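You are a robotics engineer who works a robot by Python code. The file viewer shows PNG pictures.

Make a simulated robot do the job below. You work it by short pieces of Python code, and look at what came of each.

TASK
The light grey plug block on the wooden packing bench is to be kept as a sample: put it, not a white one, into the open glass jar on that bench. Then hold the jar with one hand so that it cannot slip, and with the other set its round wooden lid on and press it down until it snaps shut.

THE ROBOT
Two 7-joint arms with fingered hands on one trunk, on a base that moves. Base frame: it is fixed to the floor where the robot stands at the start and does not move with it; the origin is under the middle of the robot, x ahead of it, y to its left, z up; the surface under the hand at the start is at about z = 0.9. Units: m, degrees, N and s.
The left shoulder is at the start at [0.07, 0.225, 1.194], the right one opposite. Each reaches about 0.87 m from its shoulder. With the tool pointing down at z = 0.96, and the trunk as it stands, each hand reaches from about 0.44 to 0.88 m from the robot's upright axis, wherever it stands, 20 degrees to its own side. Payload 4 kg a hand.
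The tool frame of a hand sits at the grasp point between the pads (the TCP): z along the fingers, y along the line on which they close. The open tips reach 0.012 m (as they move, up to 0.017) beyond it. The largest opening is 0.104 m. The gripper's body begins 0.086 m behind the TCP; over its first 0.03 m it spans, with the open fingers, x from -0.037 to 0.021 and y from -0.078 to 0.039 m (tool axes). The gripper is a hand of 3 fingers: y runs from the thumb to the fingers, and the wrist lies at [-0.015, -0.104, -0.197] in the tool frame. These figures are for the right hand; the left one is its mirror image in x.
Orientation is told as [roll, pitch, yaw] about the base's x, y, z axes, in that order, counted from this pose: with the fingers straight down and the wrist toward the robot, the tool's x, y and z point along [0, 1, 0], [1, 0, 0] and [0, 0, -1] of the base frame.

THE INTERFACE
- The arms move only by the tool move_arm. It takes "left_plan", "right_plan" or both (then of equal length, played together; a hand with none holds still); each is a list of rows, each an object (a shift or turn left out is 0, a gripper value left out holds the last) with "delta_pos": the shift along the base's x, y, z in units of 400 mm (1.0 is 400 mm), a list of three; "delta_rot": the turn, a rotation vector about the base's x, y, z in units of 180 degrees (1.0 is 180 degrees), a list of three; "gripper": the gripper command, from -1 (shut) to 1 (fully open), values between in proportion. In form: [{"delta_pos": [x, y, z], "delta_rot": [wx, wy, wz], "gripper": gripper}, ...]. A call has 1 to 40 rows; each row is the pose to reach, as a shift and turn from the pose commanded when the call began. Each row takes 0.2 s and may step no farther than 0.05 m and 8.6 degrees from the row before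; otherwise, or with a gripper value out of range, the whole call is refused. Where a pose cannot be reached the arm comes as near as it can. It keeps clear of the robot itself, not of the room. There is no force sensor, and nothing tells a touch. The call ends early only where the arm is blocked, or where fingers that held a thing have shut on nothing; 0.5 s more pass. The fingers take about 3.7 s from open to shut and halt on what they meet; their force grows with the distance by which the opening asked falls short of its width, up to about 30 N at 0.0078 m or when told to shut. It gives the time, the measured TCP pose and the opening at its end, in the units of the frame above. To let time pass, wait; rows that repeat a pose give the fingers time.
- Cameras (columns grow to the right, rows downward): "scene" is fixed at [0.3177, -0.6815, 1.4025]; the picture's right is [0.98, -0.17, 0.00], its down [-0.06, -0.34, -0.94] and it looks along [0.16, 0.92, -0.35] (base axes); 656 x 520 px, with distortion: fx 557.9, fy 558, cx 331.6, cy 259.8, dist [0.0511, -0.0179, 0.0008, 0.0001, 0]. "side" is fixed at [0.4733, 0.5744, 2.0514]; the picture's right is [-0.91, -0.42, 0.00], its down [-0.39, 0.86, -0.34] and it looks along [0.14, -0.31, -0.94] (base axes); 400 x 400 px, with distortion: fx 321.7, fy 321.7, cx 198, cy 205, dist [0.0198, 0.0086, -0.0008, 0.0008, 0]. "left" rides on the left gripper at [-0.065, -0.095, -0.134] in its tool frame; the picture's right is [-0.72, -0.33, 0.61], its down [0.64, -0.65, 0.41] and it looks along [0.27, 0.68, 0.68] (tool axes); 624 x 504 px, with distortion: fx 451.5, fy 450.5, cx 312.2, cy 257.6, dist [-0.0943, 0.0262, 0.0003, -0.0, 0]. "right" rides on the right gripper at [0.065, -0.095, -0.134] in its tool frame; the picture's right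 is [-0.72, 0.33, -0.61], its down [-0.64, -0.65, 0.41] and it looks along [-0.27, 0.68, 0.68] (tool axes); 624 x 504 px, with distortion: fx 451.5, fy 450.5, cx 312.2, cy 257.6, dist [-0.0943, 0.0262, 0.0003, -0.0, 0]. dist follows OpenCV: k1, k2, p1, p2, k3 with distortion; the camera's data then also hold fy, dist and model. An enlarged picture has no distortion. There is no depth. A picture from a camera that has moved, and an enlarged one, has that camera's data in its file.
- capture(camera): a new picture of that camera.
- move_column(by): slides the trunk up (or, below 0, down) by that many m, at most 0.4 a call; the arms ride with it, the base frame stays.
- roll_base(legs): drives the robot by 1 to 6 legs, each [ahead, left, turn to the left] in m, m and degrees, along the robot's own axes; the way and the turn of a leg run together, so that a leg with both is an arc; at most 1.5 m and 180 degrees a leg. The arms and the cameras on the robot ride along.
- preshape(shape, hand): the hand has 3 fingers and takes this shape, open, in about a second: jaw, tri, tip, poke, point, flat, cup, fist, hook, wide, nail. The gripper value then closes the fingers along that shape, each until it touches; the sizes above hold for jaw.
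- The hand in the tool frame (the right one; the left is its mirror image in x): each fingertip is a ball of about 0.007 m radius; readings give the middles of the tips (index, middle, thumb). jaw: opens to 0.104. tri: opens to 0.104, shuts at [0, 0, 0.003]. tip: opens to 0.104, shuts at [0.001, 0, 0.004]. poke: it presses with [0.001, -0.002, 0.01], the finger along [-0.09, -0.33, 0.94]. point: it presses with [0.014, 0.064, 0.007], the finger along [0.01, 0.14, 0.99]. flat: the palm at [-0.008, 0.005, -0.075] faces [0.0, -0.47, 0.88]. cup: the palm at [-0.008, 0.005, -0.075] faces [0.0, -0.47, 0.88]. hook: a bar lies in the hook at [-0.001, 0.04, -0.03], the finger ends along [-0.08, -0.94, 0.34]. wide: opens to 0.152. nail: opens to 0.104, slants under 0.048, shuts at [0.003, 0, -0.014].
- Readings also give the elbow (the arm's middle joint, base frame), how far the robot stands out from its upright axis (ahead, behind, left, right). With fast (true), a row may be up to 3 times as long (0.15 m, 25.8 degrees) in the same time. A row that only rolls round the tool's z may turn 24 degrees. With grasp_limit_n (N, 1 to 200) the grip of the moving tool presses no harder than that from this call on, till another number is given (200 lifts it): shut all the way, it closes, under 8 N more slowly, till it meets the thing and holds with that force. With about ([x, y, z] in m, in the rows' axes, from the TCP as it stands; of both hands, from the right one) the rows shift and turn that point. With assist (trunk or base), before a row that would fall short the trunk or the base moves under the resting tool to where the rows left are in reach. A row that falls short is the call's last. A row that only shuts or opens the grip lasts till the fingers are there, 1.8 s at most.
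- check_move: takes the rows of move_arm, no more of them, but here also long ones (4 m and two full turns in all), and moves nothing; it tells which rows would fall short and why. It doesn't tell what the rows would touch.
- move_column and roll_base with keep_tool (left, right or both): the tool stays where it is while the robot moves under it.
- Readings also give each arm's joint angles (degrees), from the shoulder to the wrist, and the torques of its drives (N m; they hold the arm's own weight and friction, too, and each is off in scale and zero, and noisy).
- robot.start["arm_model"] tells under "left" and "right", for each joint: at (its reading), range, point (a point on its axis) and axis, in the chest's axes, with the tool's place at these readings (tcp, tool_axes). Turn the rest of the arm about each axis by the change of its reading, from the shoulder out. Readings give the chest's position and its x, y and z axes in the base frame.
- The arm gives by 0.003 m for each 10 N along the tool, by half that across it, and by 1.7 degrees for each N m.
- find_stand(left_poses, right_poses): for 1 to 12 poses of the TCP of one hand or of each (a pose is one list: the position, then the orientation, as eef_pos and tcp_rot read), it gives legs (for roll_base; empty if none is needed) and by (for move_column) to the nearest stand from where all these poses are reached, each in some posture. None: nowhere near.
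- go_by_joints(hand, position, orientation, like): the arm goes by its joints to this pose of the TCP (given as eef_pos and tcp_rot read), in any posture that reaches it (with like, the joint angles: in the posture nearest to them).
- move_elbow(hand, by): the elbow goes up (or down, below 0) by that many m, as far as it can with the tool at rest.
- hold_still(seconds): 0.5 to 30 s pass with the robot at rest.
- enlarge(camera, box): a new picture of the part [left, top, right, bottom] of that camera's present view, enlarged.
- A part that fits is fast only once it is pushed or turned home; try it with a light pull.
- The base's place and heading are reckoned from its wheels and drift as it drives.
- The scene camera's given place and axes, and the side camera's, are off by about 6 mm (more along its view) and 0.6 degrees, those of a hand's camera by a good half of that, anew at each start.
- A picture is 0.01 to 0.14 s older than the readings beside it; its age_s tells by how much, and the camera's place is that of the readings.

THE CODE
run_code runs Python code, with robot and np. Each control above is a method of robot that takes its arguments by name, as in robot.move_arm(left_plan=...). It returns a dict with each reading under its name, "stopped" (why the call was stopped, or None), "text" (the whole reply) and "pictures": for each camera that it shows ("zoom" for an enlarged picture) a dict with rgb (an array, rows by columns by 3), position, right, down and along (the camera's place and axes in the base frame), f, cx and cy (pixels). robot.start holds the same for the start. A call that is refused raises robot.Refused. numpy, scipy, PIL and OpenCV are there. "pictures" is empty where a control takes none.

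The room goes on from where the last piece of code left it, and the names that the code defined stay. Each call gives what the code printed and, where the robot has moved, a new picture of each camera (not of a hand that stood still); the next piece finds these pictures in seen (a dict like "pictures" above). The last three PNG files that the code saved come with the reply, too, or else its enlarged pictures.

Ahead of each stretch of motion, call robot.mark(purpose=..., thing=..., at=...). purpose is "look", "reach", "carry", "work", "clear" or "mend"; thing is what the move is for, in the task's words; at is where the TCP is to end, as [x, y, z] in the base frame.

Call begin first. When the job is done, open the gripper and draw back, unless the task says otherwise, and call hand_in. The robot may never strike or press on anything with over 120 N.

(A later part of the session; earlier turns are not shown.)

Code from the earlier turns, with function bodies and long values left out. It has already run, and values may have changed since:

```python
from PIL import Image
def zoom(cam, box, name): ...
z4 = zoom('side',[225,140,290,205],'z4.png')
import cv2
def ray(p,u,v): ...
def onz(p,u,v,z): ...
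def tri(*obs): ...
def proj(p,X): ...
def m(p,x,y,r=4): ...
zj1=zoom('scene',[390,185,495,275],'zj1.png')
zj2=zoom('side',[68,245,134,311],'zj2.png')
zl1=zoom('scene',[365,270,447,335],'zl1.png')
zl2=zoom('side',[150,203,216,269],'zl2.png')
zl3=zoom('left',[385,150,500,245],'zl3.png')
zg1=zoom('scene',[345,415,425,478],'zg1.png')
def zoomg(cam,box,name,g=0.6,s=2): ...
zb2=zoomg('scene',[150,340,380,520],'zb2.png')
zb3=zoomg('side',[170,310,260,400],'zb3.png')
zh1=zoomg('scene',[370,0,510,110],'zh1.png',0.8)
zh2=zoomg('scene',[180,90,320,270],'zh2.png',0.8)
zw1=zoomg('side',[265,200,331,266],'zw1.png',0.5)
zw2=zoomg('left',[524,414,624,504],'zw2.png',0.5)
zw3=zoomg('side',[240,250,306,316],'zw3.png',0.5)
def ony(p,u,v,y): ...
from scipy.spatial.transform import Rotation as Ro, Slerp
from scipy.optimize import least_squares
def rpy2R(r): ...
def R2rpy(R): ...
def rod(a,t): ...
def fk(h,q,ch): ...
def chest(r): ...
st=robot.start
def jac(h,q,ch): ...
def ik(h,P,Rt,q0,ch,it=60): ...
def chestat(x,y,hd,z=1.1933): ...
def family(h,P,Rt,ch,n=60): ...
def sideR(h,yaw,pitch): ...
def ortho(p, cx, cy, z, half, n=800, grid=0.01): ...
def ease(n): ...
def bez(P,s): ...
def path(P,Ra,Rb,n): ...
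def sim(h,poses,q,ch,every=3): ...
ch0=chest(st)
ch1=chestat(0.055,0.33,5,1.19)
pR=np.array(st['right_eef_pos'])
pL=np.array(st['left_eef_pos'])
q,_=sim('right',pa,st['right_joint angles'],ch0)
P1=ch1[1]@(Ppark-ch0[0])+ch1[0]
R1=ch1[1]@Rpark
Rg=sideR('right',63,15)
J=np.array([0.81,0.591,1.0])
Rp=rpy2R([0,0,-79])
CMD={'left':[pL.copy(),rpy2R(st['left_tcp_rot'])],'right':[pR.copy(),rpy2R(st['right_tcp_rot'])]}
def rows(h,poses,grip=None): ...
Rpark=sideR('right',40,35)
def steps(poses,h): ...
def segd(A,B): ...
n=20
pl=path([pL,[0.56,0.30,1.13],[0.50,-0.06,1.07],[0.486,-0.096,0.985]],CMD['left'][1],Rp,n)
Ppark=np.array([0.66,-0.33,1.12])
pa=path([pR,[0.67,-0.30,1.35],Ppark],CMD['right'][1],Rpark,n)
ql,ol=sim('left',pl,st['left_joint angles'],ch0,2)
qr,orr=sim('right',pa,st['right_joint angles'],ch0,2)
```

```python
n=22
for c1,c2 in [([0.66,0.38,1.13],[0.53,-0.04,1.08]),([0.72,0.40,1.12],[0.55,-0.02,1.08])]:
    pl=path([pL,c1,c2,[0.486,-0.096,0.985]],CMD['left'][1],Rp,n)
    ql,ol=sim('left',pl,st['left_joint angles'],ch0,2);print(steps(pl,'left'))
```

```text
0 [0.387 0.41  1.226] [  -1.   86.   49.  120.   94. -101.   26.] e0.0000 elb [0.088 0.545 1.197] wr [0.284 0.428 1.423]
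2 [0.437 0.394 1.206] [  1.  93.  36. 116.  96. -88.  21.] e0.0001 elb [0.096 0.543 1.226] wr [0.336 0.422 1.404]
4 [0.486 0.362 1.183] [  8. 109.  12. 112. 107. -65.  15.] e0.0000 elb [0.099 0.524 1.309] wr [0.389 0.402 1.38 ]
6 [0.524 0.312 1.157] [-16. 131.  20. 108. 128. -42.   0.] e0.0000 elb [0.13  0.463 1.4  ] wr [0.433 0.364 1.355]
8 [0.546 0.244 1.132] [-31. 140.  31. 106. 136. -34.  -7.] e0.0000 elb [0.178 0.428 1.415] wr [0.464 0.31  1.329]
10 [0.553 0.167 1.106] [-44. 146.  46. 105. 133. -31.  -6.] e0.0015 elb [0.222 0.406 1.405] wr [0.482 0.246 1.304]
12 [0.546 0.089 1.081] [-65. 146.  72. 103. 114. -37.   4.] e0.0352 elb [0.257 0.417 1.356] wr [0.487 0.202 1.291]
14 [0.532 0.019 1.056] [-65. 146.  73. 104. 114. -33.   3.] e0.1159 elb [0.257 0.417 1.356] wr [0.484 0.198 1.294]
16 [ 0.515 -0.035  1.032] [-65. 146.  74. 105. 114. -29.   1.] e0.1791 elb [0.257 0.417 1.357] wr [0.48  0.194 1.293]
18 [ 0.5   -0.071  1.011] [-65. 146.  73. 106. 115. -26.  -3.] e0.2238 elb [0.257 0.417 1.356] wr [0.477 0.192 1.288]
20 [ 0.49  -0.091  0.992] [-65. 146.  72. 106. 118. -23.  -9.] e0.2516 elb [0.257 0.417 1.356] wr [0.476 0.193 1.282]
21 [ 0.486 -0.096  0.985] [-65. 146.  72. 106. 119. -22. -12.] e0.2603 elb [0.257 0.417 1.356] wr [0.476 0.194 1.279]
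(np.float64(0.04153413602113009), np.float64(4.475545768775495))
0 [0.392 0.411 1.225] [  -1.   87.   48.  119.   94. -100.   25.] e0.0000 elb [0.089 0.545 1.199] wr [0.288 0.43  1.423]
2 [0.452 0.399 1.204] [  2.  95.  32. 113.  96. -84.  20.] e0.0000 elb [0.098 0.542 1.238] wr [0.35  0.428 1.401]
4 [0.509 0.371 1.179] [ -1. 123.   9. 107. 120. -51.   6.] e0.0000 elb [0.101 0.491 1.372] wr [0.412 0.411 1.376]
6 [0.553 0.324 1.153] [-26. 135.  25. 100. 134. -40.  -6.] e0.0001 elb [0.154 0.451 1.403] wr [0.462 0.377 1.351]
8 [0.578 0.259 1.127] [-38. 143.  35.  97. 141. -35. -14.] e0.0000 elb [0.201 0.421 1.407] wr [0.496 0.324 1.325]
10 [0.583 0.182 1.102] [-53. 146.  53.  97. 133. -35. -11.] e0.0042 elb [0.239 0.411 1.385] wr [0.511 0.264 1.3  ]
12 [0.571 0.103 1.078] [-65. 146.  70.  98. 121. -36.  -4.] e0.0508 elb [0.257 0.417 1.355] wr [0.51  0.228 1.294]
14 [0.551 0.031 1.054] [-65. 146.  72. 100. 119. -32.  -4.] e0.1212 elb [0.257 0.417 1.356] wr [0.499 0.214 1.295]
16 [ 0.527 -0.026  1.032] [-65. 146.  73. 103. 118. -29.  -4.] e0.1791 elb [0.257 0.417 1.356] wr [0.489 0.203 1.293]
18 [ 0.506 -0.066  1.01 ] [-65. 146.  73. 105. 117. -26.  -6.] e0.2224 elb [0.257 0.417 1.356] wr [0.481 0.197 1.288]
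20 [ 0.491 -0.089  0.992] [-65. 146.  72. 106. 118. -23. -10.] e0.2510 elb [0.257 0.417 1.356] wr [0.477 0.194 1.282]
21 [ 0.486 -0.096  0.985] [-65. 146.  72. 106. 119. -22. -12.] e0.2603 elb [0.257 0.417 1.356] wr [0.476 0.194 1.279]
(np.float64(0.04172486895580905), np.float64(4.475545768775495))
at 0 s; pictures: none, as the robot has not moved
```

```python
n=22
for c1,c2 in [([0.48,0.37,1.04],[0.53,-0.04,1.06]),([0.54,0.36,1.0],[0.52,-0.06,1.07])]:
    pl=path([pL,c1,c2,[0.486,-0.096,0.985]],CMD['left'][1],Rp,n)
    ql,ol=sim('left',pl,st['left_joint angles'],ch0,2);print(steps(pl,'left'))
pa=path([pR,[0.67,-0.30,1.35],Ppark],CMD['right'][1],Rpark,n)
print(robot.check_move(left_plan=rows('left',pl),right_plan=rows('right',pa))['text'])
```

```text
0 [0.374 0.409 1.219] [  -2.   84.   52.  122.   94. -103.   26.] e0.0000 elb [0.085 0.545 1.182] wr [0.271 0.428 1.417]
2 [0.396 0.392 1.185] [ -2.  82.  45. 124.  93. -96.  23.] e0.0000 elb [0.086 0.545 1.171] wr [0.294 0.42  1.382]
4 [0.421 0.359 1.148] [ -0.  83.  34. 126.  92. -87.  21.] e0.0000 elb [0.094 0.544 1.174] wr [0.323 0.399 1.346]
6 [0.445 0.307 1.115] [  8.  89.  16. 128.  92. -74.  20.] e0.0000 elb [0.114 0.543 1.203] wr [0.355 0.36  1.312]
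8 [0.468 0.24  1.087] [ 34.  87. -15. 130.  88. -68.  22.] e0.0000 elb [0.17  0.532 1.209] wr [0.386 0.306 1.284]
10 [0.485 0.163 1.065] [ 47.  72. -29. 128.  79. -73.  23.] e0.0001 elb [0.247 0.498 1.164] wr [0.414 0.241 1.262]
12 [0.497 0.086 1.047] [ 55.  58. -38. 123.  74. -75.  21.] e0.0000 elb [0.307 0.448 1.139] wr [0.439 0.174 1.245]
14 [0.502 0.018 1.032] [ 60.  48. -44. 117.  72. -74.  17.] e0.0000 elb [0.346 0.396 1.126] wr [0.457 0.113 1.23 ]
16 [ 0.501 -0.036  1.018] [ 63.  39. -48. 111.  71. -73.  11.] e0.0000 elb [0.368 0.354 1.117] wr [0.47  0.065 1.215]
18 [ 0.496 -0.072  1.004] [ 64.  34. -51. 106.  72. -71.   5.] e0.0000 elb [0.378 0.324 1.111] wr [0.477 0.032 1.201]
20 [ 0.489 -0.091  0.991] [ 64.  31. -53. 103.  73. -70.  -0.] e0.0000 elb [0.381 0.308 1.104] wr [0.48  0.014 1.188]
21 [ 0.486 -0.096  0.985] [ 64.  30. -53. 103.  74. -69.  -2.] e0.0000 elb [0.381 0.304 1.102] wr [0.481 0.009 1.182]
(np.float64(0.04105784544770867), np.float64(4.475545768775495))
0 [0.378 0.408 1.216] [  -2.   84.   51.  122.   94. -102.   26.] e0.0000 elb [0.085 0.545 1.183] wr [0.275 0.427 1.414]
2 [0.409 0.389 1.176] [ -2.  83.  41. 124.  91. -93.  23.] e0.0000 elb [0.088 0.545 1.177] wr [0.308 0.417 1.373]
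4 [0.442 0.353 1.135] [  1.  86.  27. 125.  90. -81.  21.] e0.0001 elb [0.1   0.545 1.189] wr [0.344 0.393 1.332]
6 [0.47  0.299 1.099] [ 18.  93.   1. 126.  90. -67.  21.] e0.0000 elb [0.129 0.54  1.223] wr [0.379 0.352 1.297]
8 [0.491 0.23  1.072] [ 38.  81. -21. 126.  83. -70.  23.] e0.0000 elb [0.198 0.523 1.187] wr [0.409 0.296 1.27 ]
10 [0.504 0.152 1.054] [ 48.  67. -32. 124.  76. -74.  22.] e0.0000 elb [0.264 0.485 1.151] wr [0.433 0.23  1.251]
12 [0.509 0.075 1.041] [ 55.  55. -39. 120.  72. -75.  20.] e0.0000 elb [0.317 0.435 1.132] wr [0.451 0.163 1.238]
14 [0.507 0.007 1.03 ] [ 60.  45. -45. 115.  70. -75.  17.] e0.0000 elb [0.352 0.386 1.122] wr [0.463 0.103 1.227]
16 [ 0.502 -0.044  1.018] [ 63.  38. -48. 110.  70. -73.  11.] e0.0000 elb [0.371 0.346 1.116] wr [0.471 0.057 1.216]
18 [ 0.495 -0.076  1.005] [ 64.  33. -51. 106.  72. -71.   5.] e0.0000 elb [0.379 0.319 1.11 ] wr [0.476 0.027 1.202]
20 [ 0.489 -0.092  0.991] [ 64.  31. -52. 103.  73. -70.  -0.] e0.0000 elb [0.381 0.306 1.103] wr [0.48  0.013 1.189]
21 [ 0.486 -0.096  0.985] [ 64.  30. -53. 103.  74. -70.  -3.] e0.0000 elb [0.381 0.303 1.1  ] wr [0.481 0.009 1.182]
(np.float64(0.04070936657959036), np.float64(4.475545768775495))
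every row is in reach
left fingertips at the last pose, as now bent (base frame): [[0.49, -0.155, 0.984], [0.507, -0.152, 0.983], [0.473, -0.039, 0.985]]
right fingertips at the last pose, as now bent (base frame): [[0.7, -0.372, 1.124], [0.694, -0.378, 1.109], [0.622, -0.285, 1.119]]
at 0 s; pictures: scene, side
```

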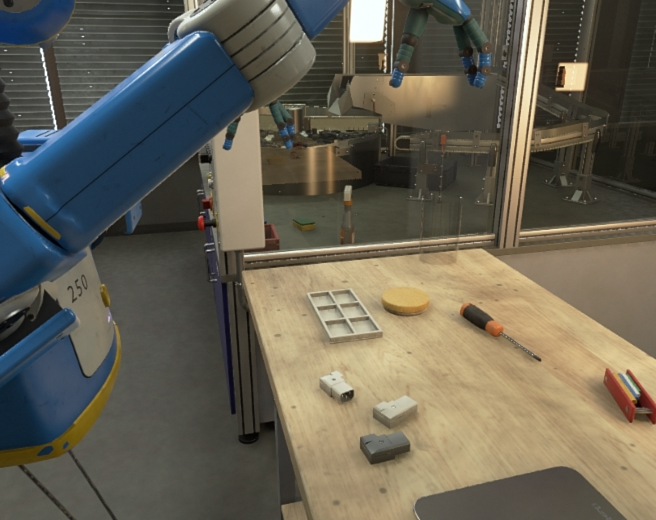

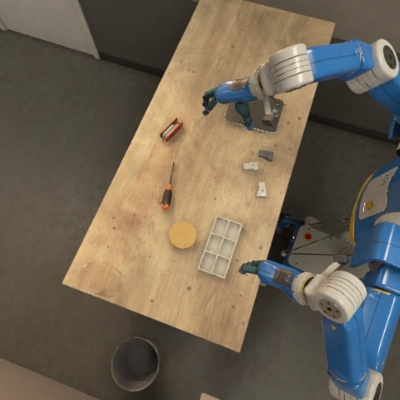

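```python
def tiles(cam,box,nx,ny):
    l,t,r,b=box;out=[]
    for i in range(nx):
        for j in range(ny):
            out.append(robot.enlarge(camera=cam,box=[l+(r-l)*i/nx,t+(b-t)*j/ny,l+(r-l)*(i+1)/nx,t+(b-t)*(j+1)/ny])['pictures']['zoom'])
    return out
T0={'scene':tiles('scene',[240,240,656,520],4,3),'side':tiles('side',[60,100,320,360],3,3),'left':tiles('left',[240,0,624,504],2,3),'right':tiles('right',[0,80,360,504],2,3)}
pl=path([pL,[0.48,0.37,1.04],[0.53,-0.04,1.06],[0.486,-0.096,0.975]],CMD['left'][1],Rp,n)
def move(left=None,right=None,gl=None,gr=None,**kw):
    a={}
    if left is not None:a['left_plan']=rows('left',left,gl)
    if right is not None:a['right_plan']=rows('right',right,gr)
    r=robot.move_arm(**a,**kw)
    for h,p in(('left',left),('right',right)):
        if p is not None:
            CMD[h]=[np.array(p[-1][0],float),p[-1][1]] if not r['stopped'] else [np.array(r[h+'_eef_pos']),rpy2R(r[h+'_tcp_rot'])]
    print(r['text']);return r
def gv(w,full=0.104): return 2*w/full-1
robot.mark(purpose='reach',thing='light grey plug block',at=[0.486,-0.096,0.921])
r=move(pl,pa,gl=gv(0.05))
Image.fromarray(r['pictures']['left']['rgb']).save('a.png') if 'left' in r['pictures'] else None
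```

```text
t: 5.7
left_eef_pos: [0.4844, -0.0964, 0.9768]
left_tcp_rot: [0.0, -0.2, -79.0]
left_finger_gap: 0.0492
left_shape: jaw
left_fingertips: [[-0.0063, 0.0322, 0.0037], [0.0107, 0.0323, 0.0042], [-0.0002, -0.0327, 0.0029]]
left_joint angles: [62.2, 29.9, -52.6, 103.9, 72.4, -69.4, -2.3]
left_joint torques: [16.46, 3.53, 4.9, 3.22, 0.1, 0.53, -0.02]
left_elbow: [0.3761, 0.3046, 1.0893]
right_eef_pos: [0.6578, -0.3306, 1.1208]
right_tcp_rot: [54.9, 0.0, -49.7]
right_finger_gap: 0.1036
right_shape: jaw
right_fingertips: [[0.0051, 0.0585, 0.003], [-0.0107, 0.0591, 0.0033], [0.0, -0.0586, 0.0027]]
right_joint angles: [60.9, 93.6, -61.1, 115.0, -138.6, 41.9, -44.4]
right_joint torques: [11.21, 7.69, 7.76, -1.43, -0.62, -0.03, 0.06]
right_elbow: [0.1822, -0.5233, 1.2565]
left joints allow a turn about the tool's z of: [160.0, -170.0]
right joints allow a turn about the tool's z of: [360.0, -20.0]
trunk travel left (down, up): [-0.609, 0.331]
robot x, y, heading: [0.0005, -0.0015, -0.1]
stands out: [0.711, 0.305, 0.371, 0.6]
chest position: [0.0033, -0.0019, 1.1939]
chest axes: [[1.0, 0.0, -0.0025], [0.0, 1.0, 0.0014], [0.0025, -0.0014, 1.0]]
at 6 s; pictures: scene, right, left, side, 066_zoom.png, 067_zoom.png, 068_zoom.png
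```

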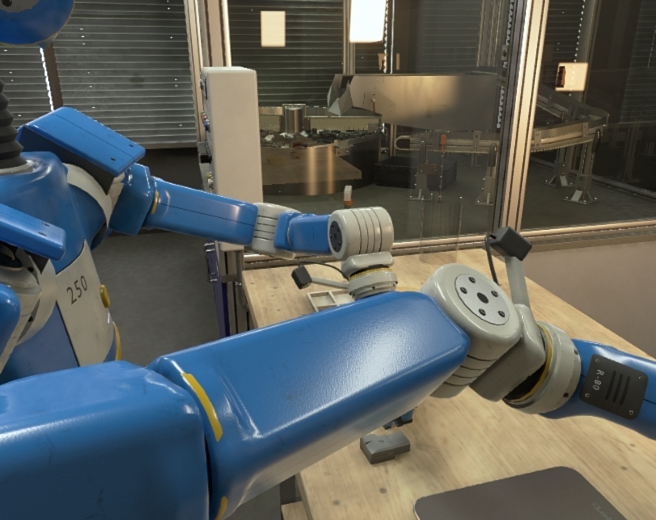

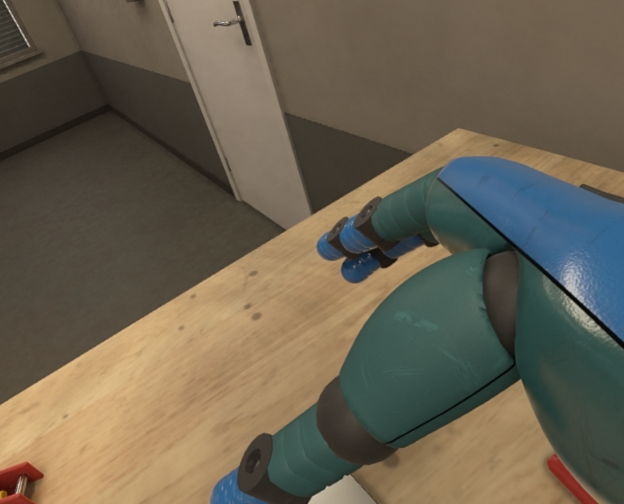

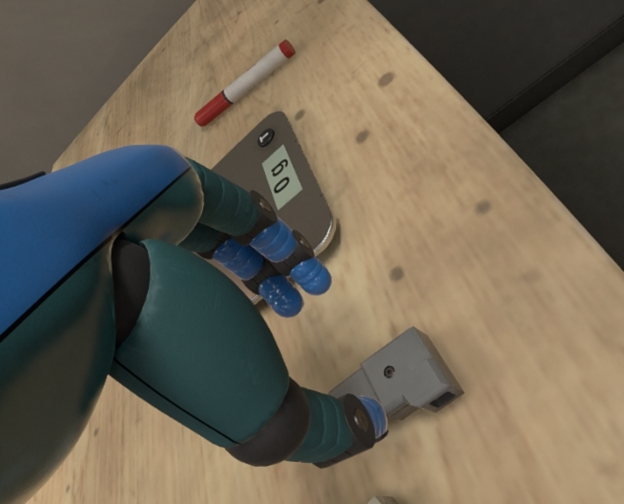

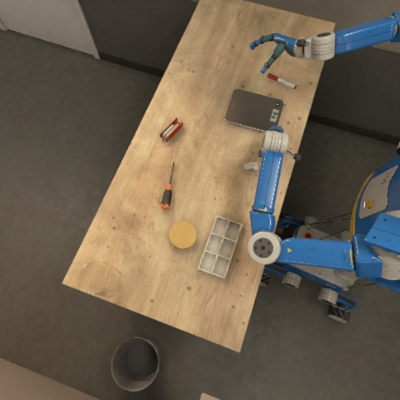

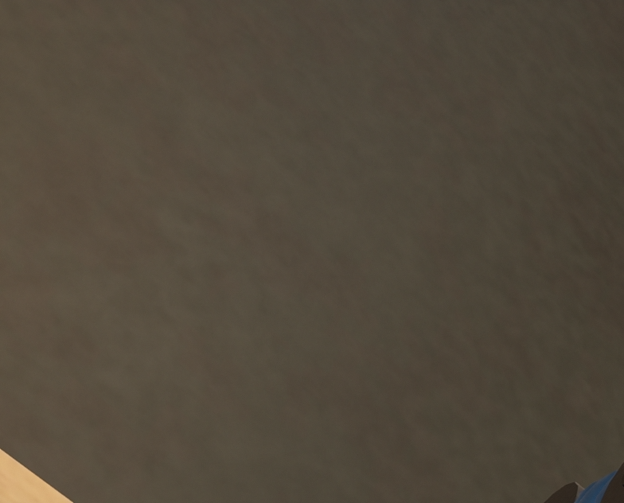

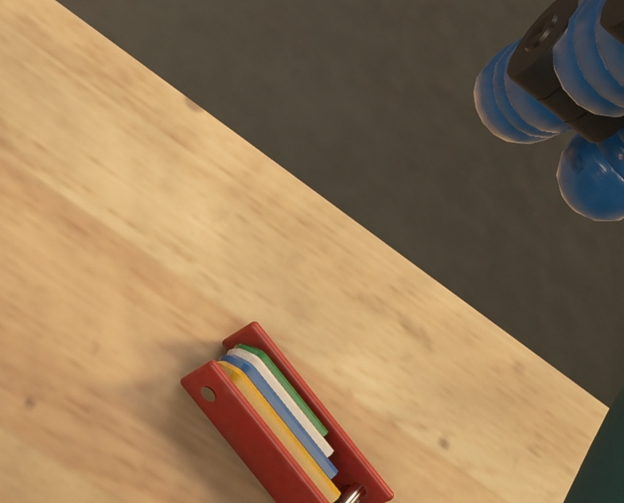

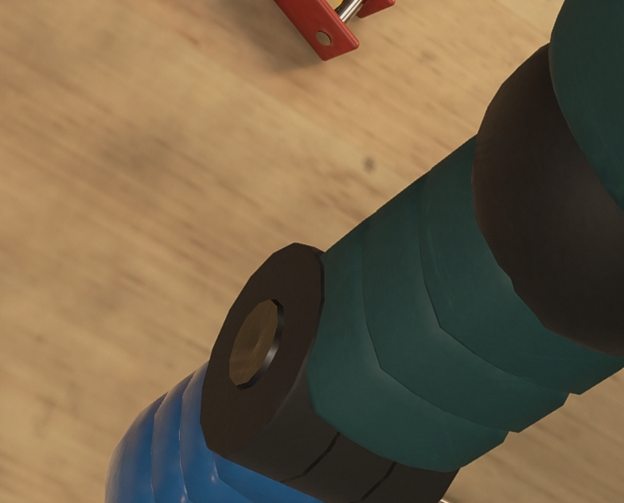

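```python
np.set_printoptions(precision=4)
r1=r;S1=dict(seen)
T1={'left':tiles('left',[200,0,624,504],2,3)}
zp=zoom('left',[330,315,475,432],'zp.png')
zf=zoom('left',[240,240,350,330],'zf.png')
def tips(r,h): return np.array(r[h+'_eef_pos'])+np.array(r[h+'_fingertips'])@rpy2R(r[h+'_tcp_rot']).T
print(proj(zf,tips(r,'left')))
Image.fromarray(ortho(zp,0.485,-0.095,0.929,0.05)).save('o1.png')
```

```text
zp.png (503, 624, 3) {'position': array([ 0.401 , -0.0147,  1.11  ]), 'right': array([-0.7675,  0.1793, -0.6155]), 'down': array([ 0.5043,  0.7614, -0.4072]), 'along': array([ 0.3956, -0.6229, -0.6749]), 'f': 1866.3, 'cx': -70.1, 'cy': -238.2, 'age_s': 0.081}
zf.png (503, 624, 3) {'position': array([ 0.401 , -0.0147,  1.11  ]), 'right': array([-0.7675,  0.1793, -0.6155]), 'down': array([ 0.5043,  0.7614, -0.4072]), 'along': array([ 0.3956, -0.6229, -0.6749]), 'f': 2506.7, 'cx': 408.0, 'cy': 98.2, 'age_s': 0.081}
[[ 403.8986  232.5869]
 [ 255.4106  366.3032]
 [ 667.4284 1021.6684]]
at 6 s; pictures: zp.png, zf.png, o1.png
```

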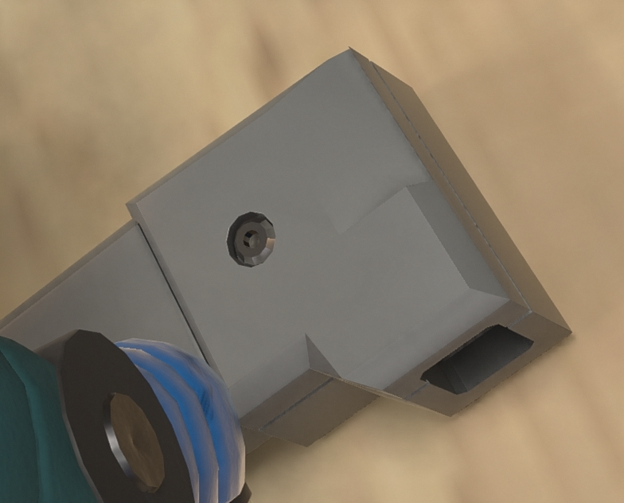

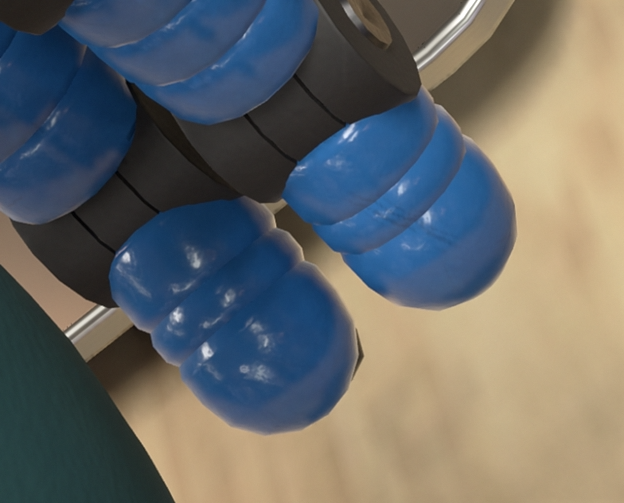

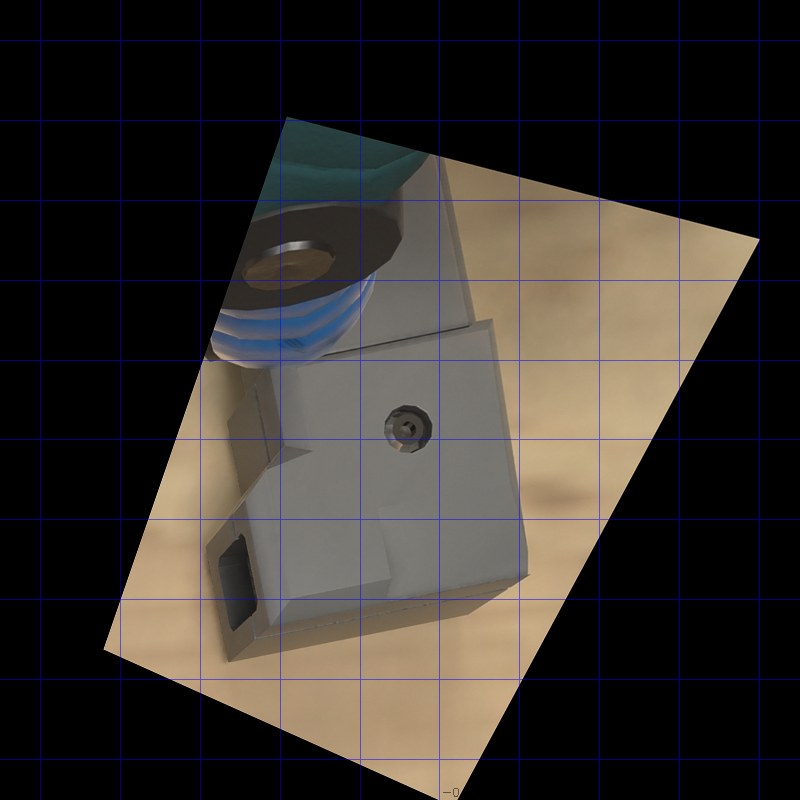

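```python
def corr(p,d):
    # d: shift (cam axes, 3) and rotation (cam axes, 3)
    A=np.stack([p['right'],p['down'],p['along']],1);B=A@Ro.from_rotvec(d[3:]).as_matrix()
    q=dict(p);q['position']=np.array(p['position'])+A@d[:3];q['right'],q['down'],q['along']=B.T;return q
def patch(ts,x,y,z,half,res):
    n=int(2*half/res)+1
    cs=np.array([[x+a,y+b,z] for a in(-half,half) for b in(-half,half)])
    for p in ts:
        if np.any((cs-p['position'])@p['along']<0.05):continue
        uv=proj(p,cs);H,W=p['rgb'].shape[:2]
        if uv.min()>1 and uv[:,0].max()<W-2 and uv[:,1].max()<H-2:
            im=ortho(p,x,y,z,half,n,0).astype(np.float32)
            R_,G_,B_=im[...,0],im[...,1],im[...,2]
            wood=(R_>110)&(R_-B_>25)&(R_-B_<95)
            if wood.mean()<0.995:return None
            g=im.mean(2);return p,cv2.GaussianBlur(g,(0,0),1.6)-cv2.GaussianBlur(g,(0,0),7)
def match(ta,tb,z=0.907,res=0.0005,h=0.012,s=0.018,step=0.02,th=0.75):
    out=[]
    for x in np.arange(0.34,1.05,step):
        for y in np.arange(-0.5,0.66,step):
            a=patch(ta,x,y,z,h,res)
            if a is None:continue
            b=patch(tb,x,y,z,h+s,res)
            if b is None:continue
            c=cv2.matchTemplate(b[1],a[1],cv2.TM_CCOEFF_NORMED);i,j=np.unravel_index(c.argmax(),c.shape)
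            if c[i,j]<th or not(0<i<c.shape[0]-1 and 0<j<c.shape[1]-1):continue
            di=0.5*(c[i-1,j]-c[i+1,j])/(c[i-1,j]-2*c[i,j]+c[i+1,j]);dj=0.5*(c[i,j-1]-c[i,j+1])/(c[i,j-1]-2*c[i,j]+c[i,j+1])
            m0=(c.shape[0]-1)/2;dx=-(i+di-m0)*res;dy=-(j+dj-m0)*res
            out.append((a[0],proj(a[0],[x,y,z])[0],b[0],proj(b[0],[x+dx,y+dy,z])[0],(x,y,dx,dy)))
    return out
M=[]
for ca,ta,cb,tb in [('scene',T0['scene'],'side',T0['side']),('left',T0['left'],'side',T0['side']),('right',T0['right'],'side',T0['side']),('left',T1['left'],'side',T0['side'])]:
    mm=match(ta,tb);print(ca,cb,len(mm),np.median([k[4][2:] for k in mm],0) if mm else None)
    M+=[(ca,cb)+k for k in mm]
def camvec(p,uv):
    o,d=ray(p,*uv);A=np.stack([p['right'],p['down'],p['along']],1);return o,A,np.linalg.solve(A,d)
names=['scene','side','left','right']
def pack(L): return (np.array([names.index(l[0]) for l in L]),)+tuple(np.array(a) for a in zip(*[camvec(l[1],l[2]) for l in L]))
def rays(PK,x):
    i,o,A,v=PK;D=x[:24].reshape(4,6)[i]
    d=np.einsum('nij,nj->ni',A,Ro.from_rotvec(D[:,3:]).apply(v));return o+np.einsum('nij,nj->ni',A,D[:,:3]),d
PA=pack([(k[0],k[2],k[3]) for k in M]);PB=pack([(k[1],k[4],k[5]) for k in M])
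tr=tips(st,'right');tl=tips(st,'left');t1=tips(r1,'left')
KN=[('scene',zh1,(485,382.5),tr[0]),('scene',zh1,(510,390),tr[1]),('scene',zh1,(125,386),tr[2]),('scene',zh2,(440,158.5),tl[0]),('scene',zh2,(262,161.5),tl[2]),('left',zf,(424,218),t1[0]),('left',zf,(268,343),t1[1])]
PK=pack([k[:3] for k in KN]);XK=np.array([k[3] for k in KN])
sig=np.r_[[.004,.004,.008,.007,.007,.007]*2,[.002,.002,.004,.004,.004,.004]*2]
def resid(x):
    z=x[24];P=[]
    for K in(PA,PB):
        o,d=rays(K,x);P.append(o+d*((z-o[:,2])/d[:,2])[:,None])
    o,d=rays(PK,x)
    return np.r_[((P[0]-P[1])[:,:2]/0.001).ravel(),(np.cross(XK-o,d)/0.0007).ravel(),x[:24]/sig]
sol=least_squares(resid,np.r_[np.zeros(24),0.907],loss='cauchy',f_scale=2.0,x_scale=0.005)
X=sol.x;print(X[:24].reshape(4,6),X[24]);rr=resid(X);print(np.percentile(np.abs(rr[:2*len(M)]),[50,80,95]),rr[2*len(M):-24])
CAL={n_:X[6*i:6*i+6] for i,n_ in enumerate(names)}
C=lambda p,c:corr(p,CAL[c])
print('screw',tri((C(zg1,'scene'),297,222),(C(z4,'side'),265,85),(C(zp,'left'),251,239)))
print('lid top',tri((C(zl1,'scene'),324,213),(C(zl2,'side'),198.5,193),(C(zl3,'left'),293,240)))
print('jar top',tri((C(zj1,'scene'),326,78),(C(zj2,'side'),162,192)),'bottom',tri((C(zj1,'scene'),302,428),(C(zj2,'side'),248,230)))
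```

```text
scene side 329 [-0.0093 -0.0012]
left side 183 [-0.007   0.0024]
right side 93 [-0.0029 -0.0017]
left side 20 [-0.0037 -0.0061]
[[ 0.0056  0.0023 -0.0057 -0.0039 -0.006   0.0021]
 [-0.003  -0.0002  0.0017  0.0006 -0.0039  0.0017]
 [-0.0023 -0.0001  0.0017 -0.0069  0.005  -0.0038]
 [-0.0001 -0.0007 -0.0013  0.0024  0.005   0.0018]] 0.8993167693152274
[0.089  0.1931 0.3558] [-0.6946  0.3372  0.7556 -2.2591  0.9684 -0.4073 -0.2814  0.0705 -0.1908  2.8964 -0.2447  0.1472  1.3282  0.0523  0.2117  0.1665  0.2748 -0.1281 -0.878
 -0.0288 -0.6   ]
screw (array([ 0.4865, -0.0994,  0.9208]), [0.0001, 0.0001, 0.0001])
lid top (array([0.6503, 0.3367, 0.9223]), [0.0012, 0.0006, 0.0016])
jar top (array([0.8153, 0.5939, 1.0617]), [0.0002, 0.0002]) bottom (array([0.8147, 0.5949, 0.9018]), [0.0009, 0.0009])
at 6 s; pictures: none, as the robot has not moved
```

```python
def sync(r,h): CMD[h][0]=np.array(r[h+'_eef_pos'])
sync(r,'left')
G=np.array([0.4914,-0.0967,0.9155])
robot.mark(purpose='reach',thing='light grey plug block',at=G.tolist())
pl=path([CMD['left'][0],G+[0,0,0.035],G],Rp,Rp,5)
r=move(pl+[pl[-1]]*2,gl=[gv(0.05)]*5+[-1,-1],grasp_limit_n=14)
```

```text
t: 8.6
left_eef_pos: [0.492, -0.0962, 0.9158]
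left_tcp_rot: [0.0, -0.1, -78.9]
left_finger_gap: 0.0272
left_shape: jaw
left_fingertips: [[-0.006, 0.02, 0.0034], [0.011, 0.0177, 0.003], [-0.0004, -0.0217, 0.003]]
left_joint angles: [57.4, 28.4, -56.2, 99.7, 68.6, -64.4, -6.6]
left_joint torques: [15.76, 3.19, 4.84, 4.8, 0.13, 0.53, -0.02]
left_elbow: [0.3652, 0.3046, 1.0631]
right_eef_pos: [0.6579, -0.3305, 1.1206]
right_tcp_rot: [54.9, 0.0, -49.6]
right_finger_gap: 0.1036
right_shape: jaw
right_fingertips: [[0.0051, 0.0585, 0.003], [-0.0107, 0.0591, 0.0033], [0.0, -0.0586, 0.0027]]
right_joint angles: [60.9, 93.6, -61.1, 115.0, -138.6, 41.9, -44.5]
right_joint torques: [10.95, 7.72, 7.34, -1.66, -0.69, -0.11, 0.1]
right_elbow: [0.1822, -0.5233, 1.2565]
left joints allow a turn about the tool's z of: [160.0, -170.0]
trunk travel left (down, up): [-0.609, 0.331]
robot x, y, heading: [0.0005, -0.0015, -0.1]
stands out: [0.711, 0.305, 0.37, 0.6]
chest position: [0.0034, -0.002, 1.1939]
chest axes: [[1.0, 0.0, -0.0026], [0.0, 1.0, 0.0015], [0.0026, -0.0015, 1.0]]
at 9 s; pictures: scene, left, side
```

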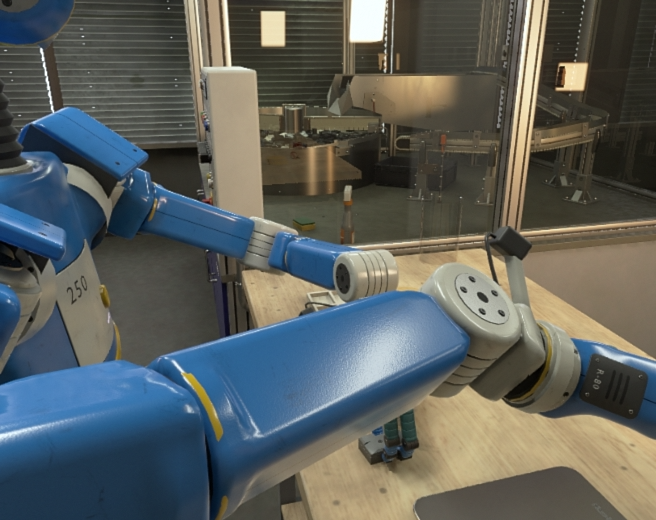

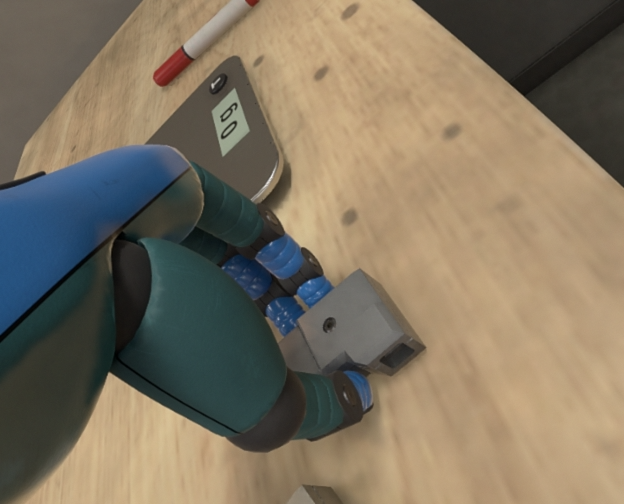

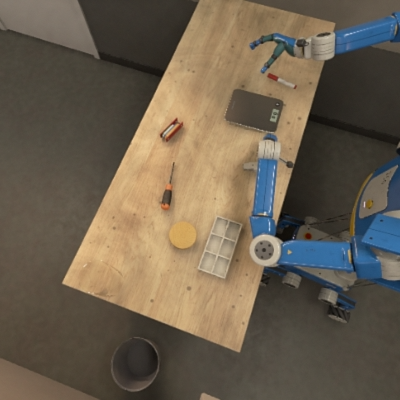

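```python
print('shelf corner',tri((C(zb2,'scene'),375,473.5),(C(zw2,'left'),262,419)),'leg foot',onz(C(zw2,'left'),365,441,0))
print('hub',[onz(C(zw1,'side'),168/2,370/2,z) for z in (0.06,0.08)],'rear of front wheel',onz(C(zw1,'side'),295/2,310/2,0.05),onz(C(zw3,'side'),326/2,430/2,0.06))
pc=tri((C(zh2,'scene'),741/2,912/2),(C(zb3,'side'),285/2,735/2));print('panel',pc,ony(C(zh2,'scene'),485/2,930/2,pc[0][1]-0.01),ony(C(seen['scene'],'scene'),256,72,pc[0][1]))
zz=zoomg('side',[265,250,365,350],'zz.png',0.6)
J=np.array([0.815,0.594]);L=np.array([0.650,0.337])
def pdist(pts):
    s=np.linspace(0,1,20)[:,None];a=np.vstack([pts[1]+(pts[3]-pts[1])*s,pts[3]+(pts[5]-pts[3])*s])
    return np.linalg.norm(a-np.clip(a,[0.27,0.755,0.9],[0.39,1.2,1.4]),axis=1).min()
def whole(bx,by,hd,yawp=0,yawl=-15,yawj=0,zc=1.1935):
    ch=chestat(bx,by,hd,zc);c0=chest(r);print('--- stand',bx,by,hd)
    def seg(h,nm,P,Ra,Rb,q,c):
        o=[];em=0
        for p_,R_ in path(P,Ra,Rb,12):
            q,e,pts=ik(h,p_,R_,q,c);o.append(pts);em=max(em,e)
        print(nm,np.round(q),'e%.4f'%em,'elb',pts[3],'panel %.3f'%min(pdist(k) for k in o),'minz %.3f'%min(k[3][2] for k in o));return q
    Y=lambda a:rpy2R([0,0,a])
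    A=np.array([0.68,0.14,1.10])
    q=seg('left','lift',[G,G+[0,0,0.15],A],Rp,Y(-20),r['left_joint angles'],c0)
    A1=ch[1]@(A-c0[0])+ch[0]
    q=seg('left','over',[A1,[*J,1.09]],Y(-20+hd),Y(yawp),q,ch)
    q=seg('left','in',[[*J,1.09],[*J,1.03]],Y(yawp),Y(yawp),q,ch)
    q=seg('left','lid',[[*J,1.09],[*L,1.1],[*L,0.92]],Y(yawp),Y(yawl),q,ch)
    q=seg('left','back',[[*L,0.92],[*L,1.1],[*J,1.10]],Y(yawl),Y(yawj),q,ch)
    P1=ch[1]@(CMD['right'][0]-c0[0])+ch[0];Rg=sideR('right',64,30);Jg=np.r_[J,0.99]
    q=seg('right','hold',[P1,Jg-0.2*Rg[:,2],Jg],ch[1]@Rpark,Rg,r['right_joint angles'],ch)
np.set_printoptions(precision=3)
whole(0.055,0.33,5);whole(0.06,0.36,5);whole(0.06,0.34,8)
```

```text
shelf corner (array([0.3845, 0.5214, 0.2442]), [0.0005, 0.0005]) leg foot [0.3824 0.5247 0.    ]
hub [array([ 0.2401, -0.1239,  0.06  ]), array([ 0.2425, -0.1168,  0.08  ])] rear of front wheel [ 0.1888 -0.1863  0.05  ] [0.1896 0.2277 0.06  ]
panel (array([0.3816, 0.765 , 0.9016]), [0.0006, 0.0006]) [0.2639 0.755  0.9035] [0.3821 0.765  1.3552]
--- stand 0.055 0.33 5
lift [ 68.  48. -39.  87.  63. -80.  24.] e0.0000 elb [0.362 0.383 1.173] panel 0.372 minz 1.070
over [ 77.  39. -43.  56.  57. -74.  21.] e0.0001 elb [0.415 0.696 1.195] panel 0.008 minz 1.173
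in [ 71.  39. -44.  58.  55. -69.  23.] e0.0000 elb [0.409 0.701 1.163] panel 0.057 minz 1.163
lid [ 61.  28. -58.  95.  38. -76.  53.] e0.0000 elb [0.402 0.66  1.08 ] panel 0.054 minz 1.080
back [ 78.  39. -42.  56.  57. -75.  21.] e0.0000 elb [0.416 0.695 1.201] panel 0.055 minz 1.089
hold [  80.    5.  -77.   45. -163.   37.  -33.] e0.0001 elb [0.46  0.223 1.138] panel 0.374 minz 1.138
--- stand 0.06 0.36 5
lift [ 68.  48. -39.  87.  63. -80.  24.] e0.0000 elb [0.362 0.383 1.173] panel 0.372 minz 1.070
over [ 77.  38. -43.  59.  55. -75.  26.] e0.0001 elb [0.424 0.719 1.193] panel 0.000 minz 1.173
in [ 71.  37. -45.  61.  53. -70.  27.] e0.0000 elb [0.418 0.724 1.161] panel 0.040 minz 1.161
lid [ 63.  24. -60.  93.  37. -77.  56.] e0.0001 elb [0.415 0.667 1.082] panel 0.043 minz 1.082
back [ 78.  38. -43.  59.  56. -76.  25.] e0.0000 elb [0.424 0.717 1.199] panel 0.044 minz 1.091
hold [  80.   13.  -81.   56. -163.   40.  -29.] e0.0006 elb [0.477 0.213 1.145] panel 0.374 minz 1.144
--- stand 0.06 0.34 8
lift [ 68.  48. -39.  87.  63. -80.  24.] e0.0000 elb [0.362 0.383 1.173] panel 0.372 minz 1.070
over [ 79.  34. -44.  54.  56. -73.  22.] e0.0001 elb [0.414 0.696 1.198] panel 0.000 minz 1.173
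in [ 74.  34. -45.  56.  54. -69.  23.] e0.0000 elb [0.409 0.702 1.166] panel 0.057 minz 1.166
lid [ 63.  23. -60.  93.  38. -75.  53.] e0.0000 elb [0.4   0.659 1.083] panel 0.053 minz 1.083
back [ 80.  34. -44.  53.  57. -74.  21.] e0.0000 elb [0.415 0.695 1.204] panel 0.054 minz 1.091
hold [  80.   14.  -81.   56. -163.   42.  -27.] e0.0005 elb [0.487 0.208 1.148] panel 0.374 minz 1.146
at 9 s; pictures: zz.png
```

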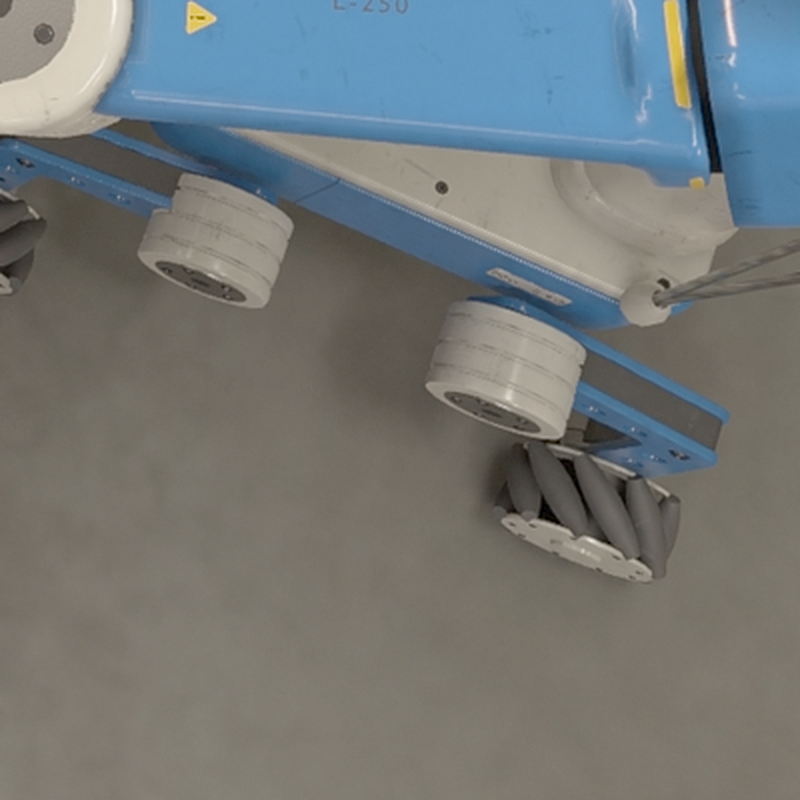

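```python
cz=C(zz,'side');print('rear hub',onz(cz,290,276,0.062),onz(cz,248,256,0.062),onz(cz,332,287,0.062),'knee',onz(cz,358,229,0.2),onz(cz,358,229,0.25))
Y=lambda a:rpy2R([0,0,a])
def seg(h,nm,P,Ra,Rb,q,c,n=12):
    o=[];em=0
    for p_,R_ in path(P,Ra,Rb,n):
        q,e,pts=ik(h,p_,R_,q,c);o.append(pts);em=max(em,e)
    print(nm,np.round(q),'e%.4f'%em,'elb',pts[3],'panel %.3f'%min(pdist(k) for k in o),'minz %.3f'%min(k[3][2] for k in o));return q
def whole(bx,by,hd,yawp=5,yawl=-15,yawj=5,zc=1.1935,ry=70,rp=33):
    ch=chestat(bx,by,hd,zc);c0=chest(r);print('--- stand',bx,by,hd,'wheels',(ch[1]@[0.305,0.17,0])[:2]+[bx,by],(ch[1]@[0.305,-0.23,0])[:2]+[bx,by])
    A1=np.array([J[0]-0.015,J[1]-0.05,1.115]);A=ch[1].T@(A1-ch[0])+c0[0];print('A',A)
    q=seg('left','lift',[G,G+[0,0,0.15],A],Rp,Y(yawp-hd),r['left_joint angles'],c0)
    q=seg('left','over',[A1,[*J,1.09]],Y(yawp),Y(yawp),q,ch)
    q=seg('left','in',[[*J,1.09],[*J,1.03]],Y(yawp),Y(yawp),q,ch)
    q=seg('left','lid',[[*J,1.09],[*L,1.1],[*L,0.92]],Y(yawp),Y(yawl),q,ch)
    q=seg('left','back',[[*L,0.92],[*L,1.1],[*J,1.10]],Y(yawl),Y(yawj),q,ch)
    P1=ch[1]@(CMD['right'][0]-c0[0])+ch[0];Rg=sideR('right',ry,rp);Jg=np.r_[J,0.985]
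    q=seg('right','hold',[P1,Jg-0.2*Rg[:,2],Jg],ch[1]@Rpark,Rg,r['right_joint angles'],ch)
whole(0.07,0.29,10);whole(0.07,0.30,12);whole(0.065,0.31,10);whole(0.08,0.27,13)
```

```text
rear hub [-0.246  0.236  0.062] [-0.183  0.235  0.062] [-0.306  0.225  0.062] knee [-0.263  0.162  0.2  ] [-0.243  0.174  0.25 ]
--- stand 0.07 0.29 10 wheels [0.341 0.51 ] [0.41  0.116]
A [0.764 0.118 1.115]
lift [ 80.  35. -43.  60.  54. -79.  30.] e0.0000 elb [0.402 0.298 1.205] panel 0.428 minz 1.070
over [ 78.  36. -43.  53.  55. -74.  22.] e0.0001 elb [0.408 0.666 1.197] panel 0.091 minz 1.197
in [ 73.  35. -44.  55.  53. -69.  24.] e0.0000 elb [0.402 0.671 1.166] panel 0.085 minz 1.166
lid [ 60.  28. -58.  97.  39. -75.  49.] e0.0000 elb [0.385 0.649 1.076] panel 0.075 minz 1.076
back [ 79.  36. -43.  53.  56. -75.  22.] e0.0000 elb [0.409 0.665 1.203] panel 0.075 minz 1.084
hold [  77.    9.  -72.   48. -160.   38.  -43.] e0.0000 elb [0.49  0.197 1.131] panel 0.393 minz 1.131
--- stand 0.07 0.3 12 wheels [0.333 0.53 ] [0.416 0.138]
A [0.765 0.081 1.115]
lift [ 82.  31. -45.  57.  54. -78.  30.] e0.0000 elb [0.407 0.273 1.209] panel 0.441 minz 1.070
over [ 81.  32. -44.  50.  55. -73.  22.] e0.0001 elb [0.407 0.664 1.202] panel 0.092 minz 1.202
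in [ 75.  31. -45.  52.  53. -68.  24.] e0.0000 elb [0.401 0.67  1.169] panel 0.086 minz 1.169
lid [ 62.  24. -59.  95.  39. -74.  49.] e0.0000 elb [0.383 0.649 1.078] panel 0.075 minz 1.078
back [ 82.  32. -44.  49.  55. -74.  22.] e0.0001 elb [0.407 0.663 1.208] panel 0.075 minz 1.086
hold [  75.   14.  -72.   55. -161.   41.  -41.] e0.0000 elb [0.503 0.189 1.128] panel 0.393 minz 1.128
--- stand 0.065 0.31 10 wheels [0.336 0.53 ] [0.405 0.136]
A [0.765 0.097 1.115]
lift [ 82.  32. -44.  59.  53. -79.  31.] e0.0000 elb [0.405 0.283 1.208] panel 0.437 minz 1.070
over [ 80.  34. -44.  52.  54. -74.  24.] e0.0001 elb [0.409 0.673 1.199] panel 0.084 minz 1.199
in [ 74.  33. -45.  54.  52. -69.  26.] e0.0000 elb [0.404 0.678 1.167] panel 0.078 minz 1.167
lid [ 62.  25. -59.  95.  38. -75.  50.] e0.0000 elb [0.388 0.652 1.078] panel 0.069 minz 1.078
back [ 81.  34. -43.  51.  55. -74.  23.] e0.0000 elb [0.41  0.672 1.205] panel 0.070 minz 1.086
hold [  76.   12.  -72.   52. -160.   38.  -43.] e0.0000 elb [0.491 0.196 1.129] panel 0.393 minz 1.129
--- stand 0.08 0.27 13 wheels [0.339 0.504] [0.429 0.115]
A [0.764 0.1   1.115]
lift [ 81.  33. -44.  59.  55. -78.  28.] e0.0000 elb [0.404 0.288 1.207] panel 0.434 minz 1.070
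over [ 80.  34. -43.  51.  56. -73.  20.] e0.0001 elb [0.405 0.652 1.2  ] panel 0.104 minz 1.200
in [ 74.  33. -45.  53.  54. -68.  21.] e0.0000 elb [0.399 0.656 1.168] panel 0.099 minz 1.168
lid [ 60.  28. -58.  98.  39. -74.  48.] e0.0000 elb [0.376 0.644 1.075] panel 0.084 minz 1.075
back [ 81.  34. -43.  50.  57. -74.  19.] e0.0001 elb [0.406 0.65  1.206] panel 0.085 minz 1.083
hold [  76.   11.  -72.   52. -162.   42.  -40.] e0.0000 elb [0.509 0.186 1.129] panel 0.393 minz 1.129
at 9 s; pictures: none, as the robot has not moved
```

```python
whole(0.06,0.27,13);whole(0.075,0.278,13)
A=np.array([0.76,0.11,1.115])
pl=path([G,G+[0,0,0.13],[0.62,0.0,1.115],A],Rp,Y(-8),14)
# keep the turn for after the first lift
ss=np.clip((ease(14)-0.08)/0.92,0,1);pl=[(p,Y(-79+71*s)) for (p,_),s in zip(pl,ss)]
print(steps(pl,'left'))
robot.mark(purpose='carry',thing='light grey plug block',at=[0.815,0.594,1.03])
r=move(pl)
```

```text
--- stand 0.06 0.27 13 wheels [0.319 0.504] [0.409 0.115]
A [0.783 0.095 1.115]
lift [ 84.  30. -44.  50.  55. -75.  24.] e0.0001 elb [0.409 0.264 1.216] panel 0.439 minz 1.070
over [ 83.  29. -44.  40.  57. -70.  15.] e0.0001 elb [0.398 0.623 1.213] panel 0.129 minz 1.213
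in [ 78.  29. -45.  42.  55. -65.  17.] e0.0000 elb [0.393 0.63  1.18 ] panel 0.125 minz 1.180
lid [ 61.  26. -58.  93.  40. -72.  45.] e0.0001 elb [0.362 0.635 1.079] panel 0.099 minz 1.079
back [ 85.  29. -43.  39.  57. -70.  14.] e0.0001 elb [0.399 0.621 1.22 ] panel 0.099 minz 1.087
hold [  78.    8.  -72.   43. -159.   37.  -43.] e0.0001 elb [0.484 0.201 1.133] panel 0.393 minz 1.133
--- stand 0.075 0.278 13 wheels [0.334 0.512] [0.424 0.123]
A [0.767 0.091 1.115]
lift [ 82.  32. -44.  57.  55. -78.  28.] e0.0000 elb [0.406 0.279 1.209] panel 0.438 minz 1.070
over [ 81.  32. -44.  49.  56. -72.  20.] e0.0001 elb [0.404 0.651 1.202] panel 0.105 minz 1.202
in [ 75.  32. -45.  51.  54. -68.  21.] e0.0000 elb [0.399 0.656 1.17 ] panel 0.099 minz 1.170
lid [ 61.  26. -59.  97.  39. -74.  48.] e0.0000 elb [0.376 0.644 1.077] panel 0.084 minz 1.077
back [ 82.  32. -43.  49.  56. -73.  19.] e0.0001 elb [0.405 0.65  1.208] panel 0.084 minz 1.085
hold [  76.   12.  -72.   52. -162.   41.  -41.] e0.0000 elb [0.506 0.187 1.129] panel 0.393 minz 1.129
(np.float64(0.04012200880432351), np.float64(6.8624033464317415))
t: 11.9
left_eef_pos: [0.7614, 0.1105, 1.1142]
left_tcp_rot: [-0.1, -0.1, -8.1]
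left_finger_gap: 0.026
left_shape: jaw
left_fingertips: [[-0.006, 0.02, 0.0034], [0.0112, 0.0192, 0.0038], [-0.0002, -0.0219, 0.0019]]
left_joint angles: [80.8, 35.3, -44.8, 61.7, 56.2, -78.3, 28.5]
left_joint torques: [20.25, 7.42, 4.43, 4.09, -0.41, 0.58, 0.07]
left_elbow: [0.4014, 0.3037, 1.2065]
right_eef_pos: [0.658, -0.3304, 1.1206]
right_tcp_rot: [54.9, 0.0, -49.6]
right_finger_gap: 0.1036
right_shape: jaw
right_fingertips: [[0.0051, 0.0585, 0.003], [-0.0107, 0.0591, 0.0033], [0.0, -0.0586, 0.0027]]
right_joint angles: [63.2, 94.1, -63.8, 115.2, -138.8, 41.3, -43.6]
right_joint torques: [10.94, 7.88, 7.49, -1.71, -0.7, -0.13, 0.03]
right_elbow: [0.1837, -0.5253, 1.2645]
left joints allow a turn about the tool's z of: [50.0, -60.0]
trunk travel left (down, up): [-0.609, 0.331]
robot x, y, heading: [0.0005, -0.0015, -0.1]
stands out: [0.82, 0.304, 0.383, 0.599]
chest position: [0.0038, -0.0002, 1.1939]
chest axes: [[1.0, 0.0, -0.003], [0.0, 1.0, 0.0011], [0.003, -0.0011, 1.0]]
at 12 s; pictures: scene, left, side
```

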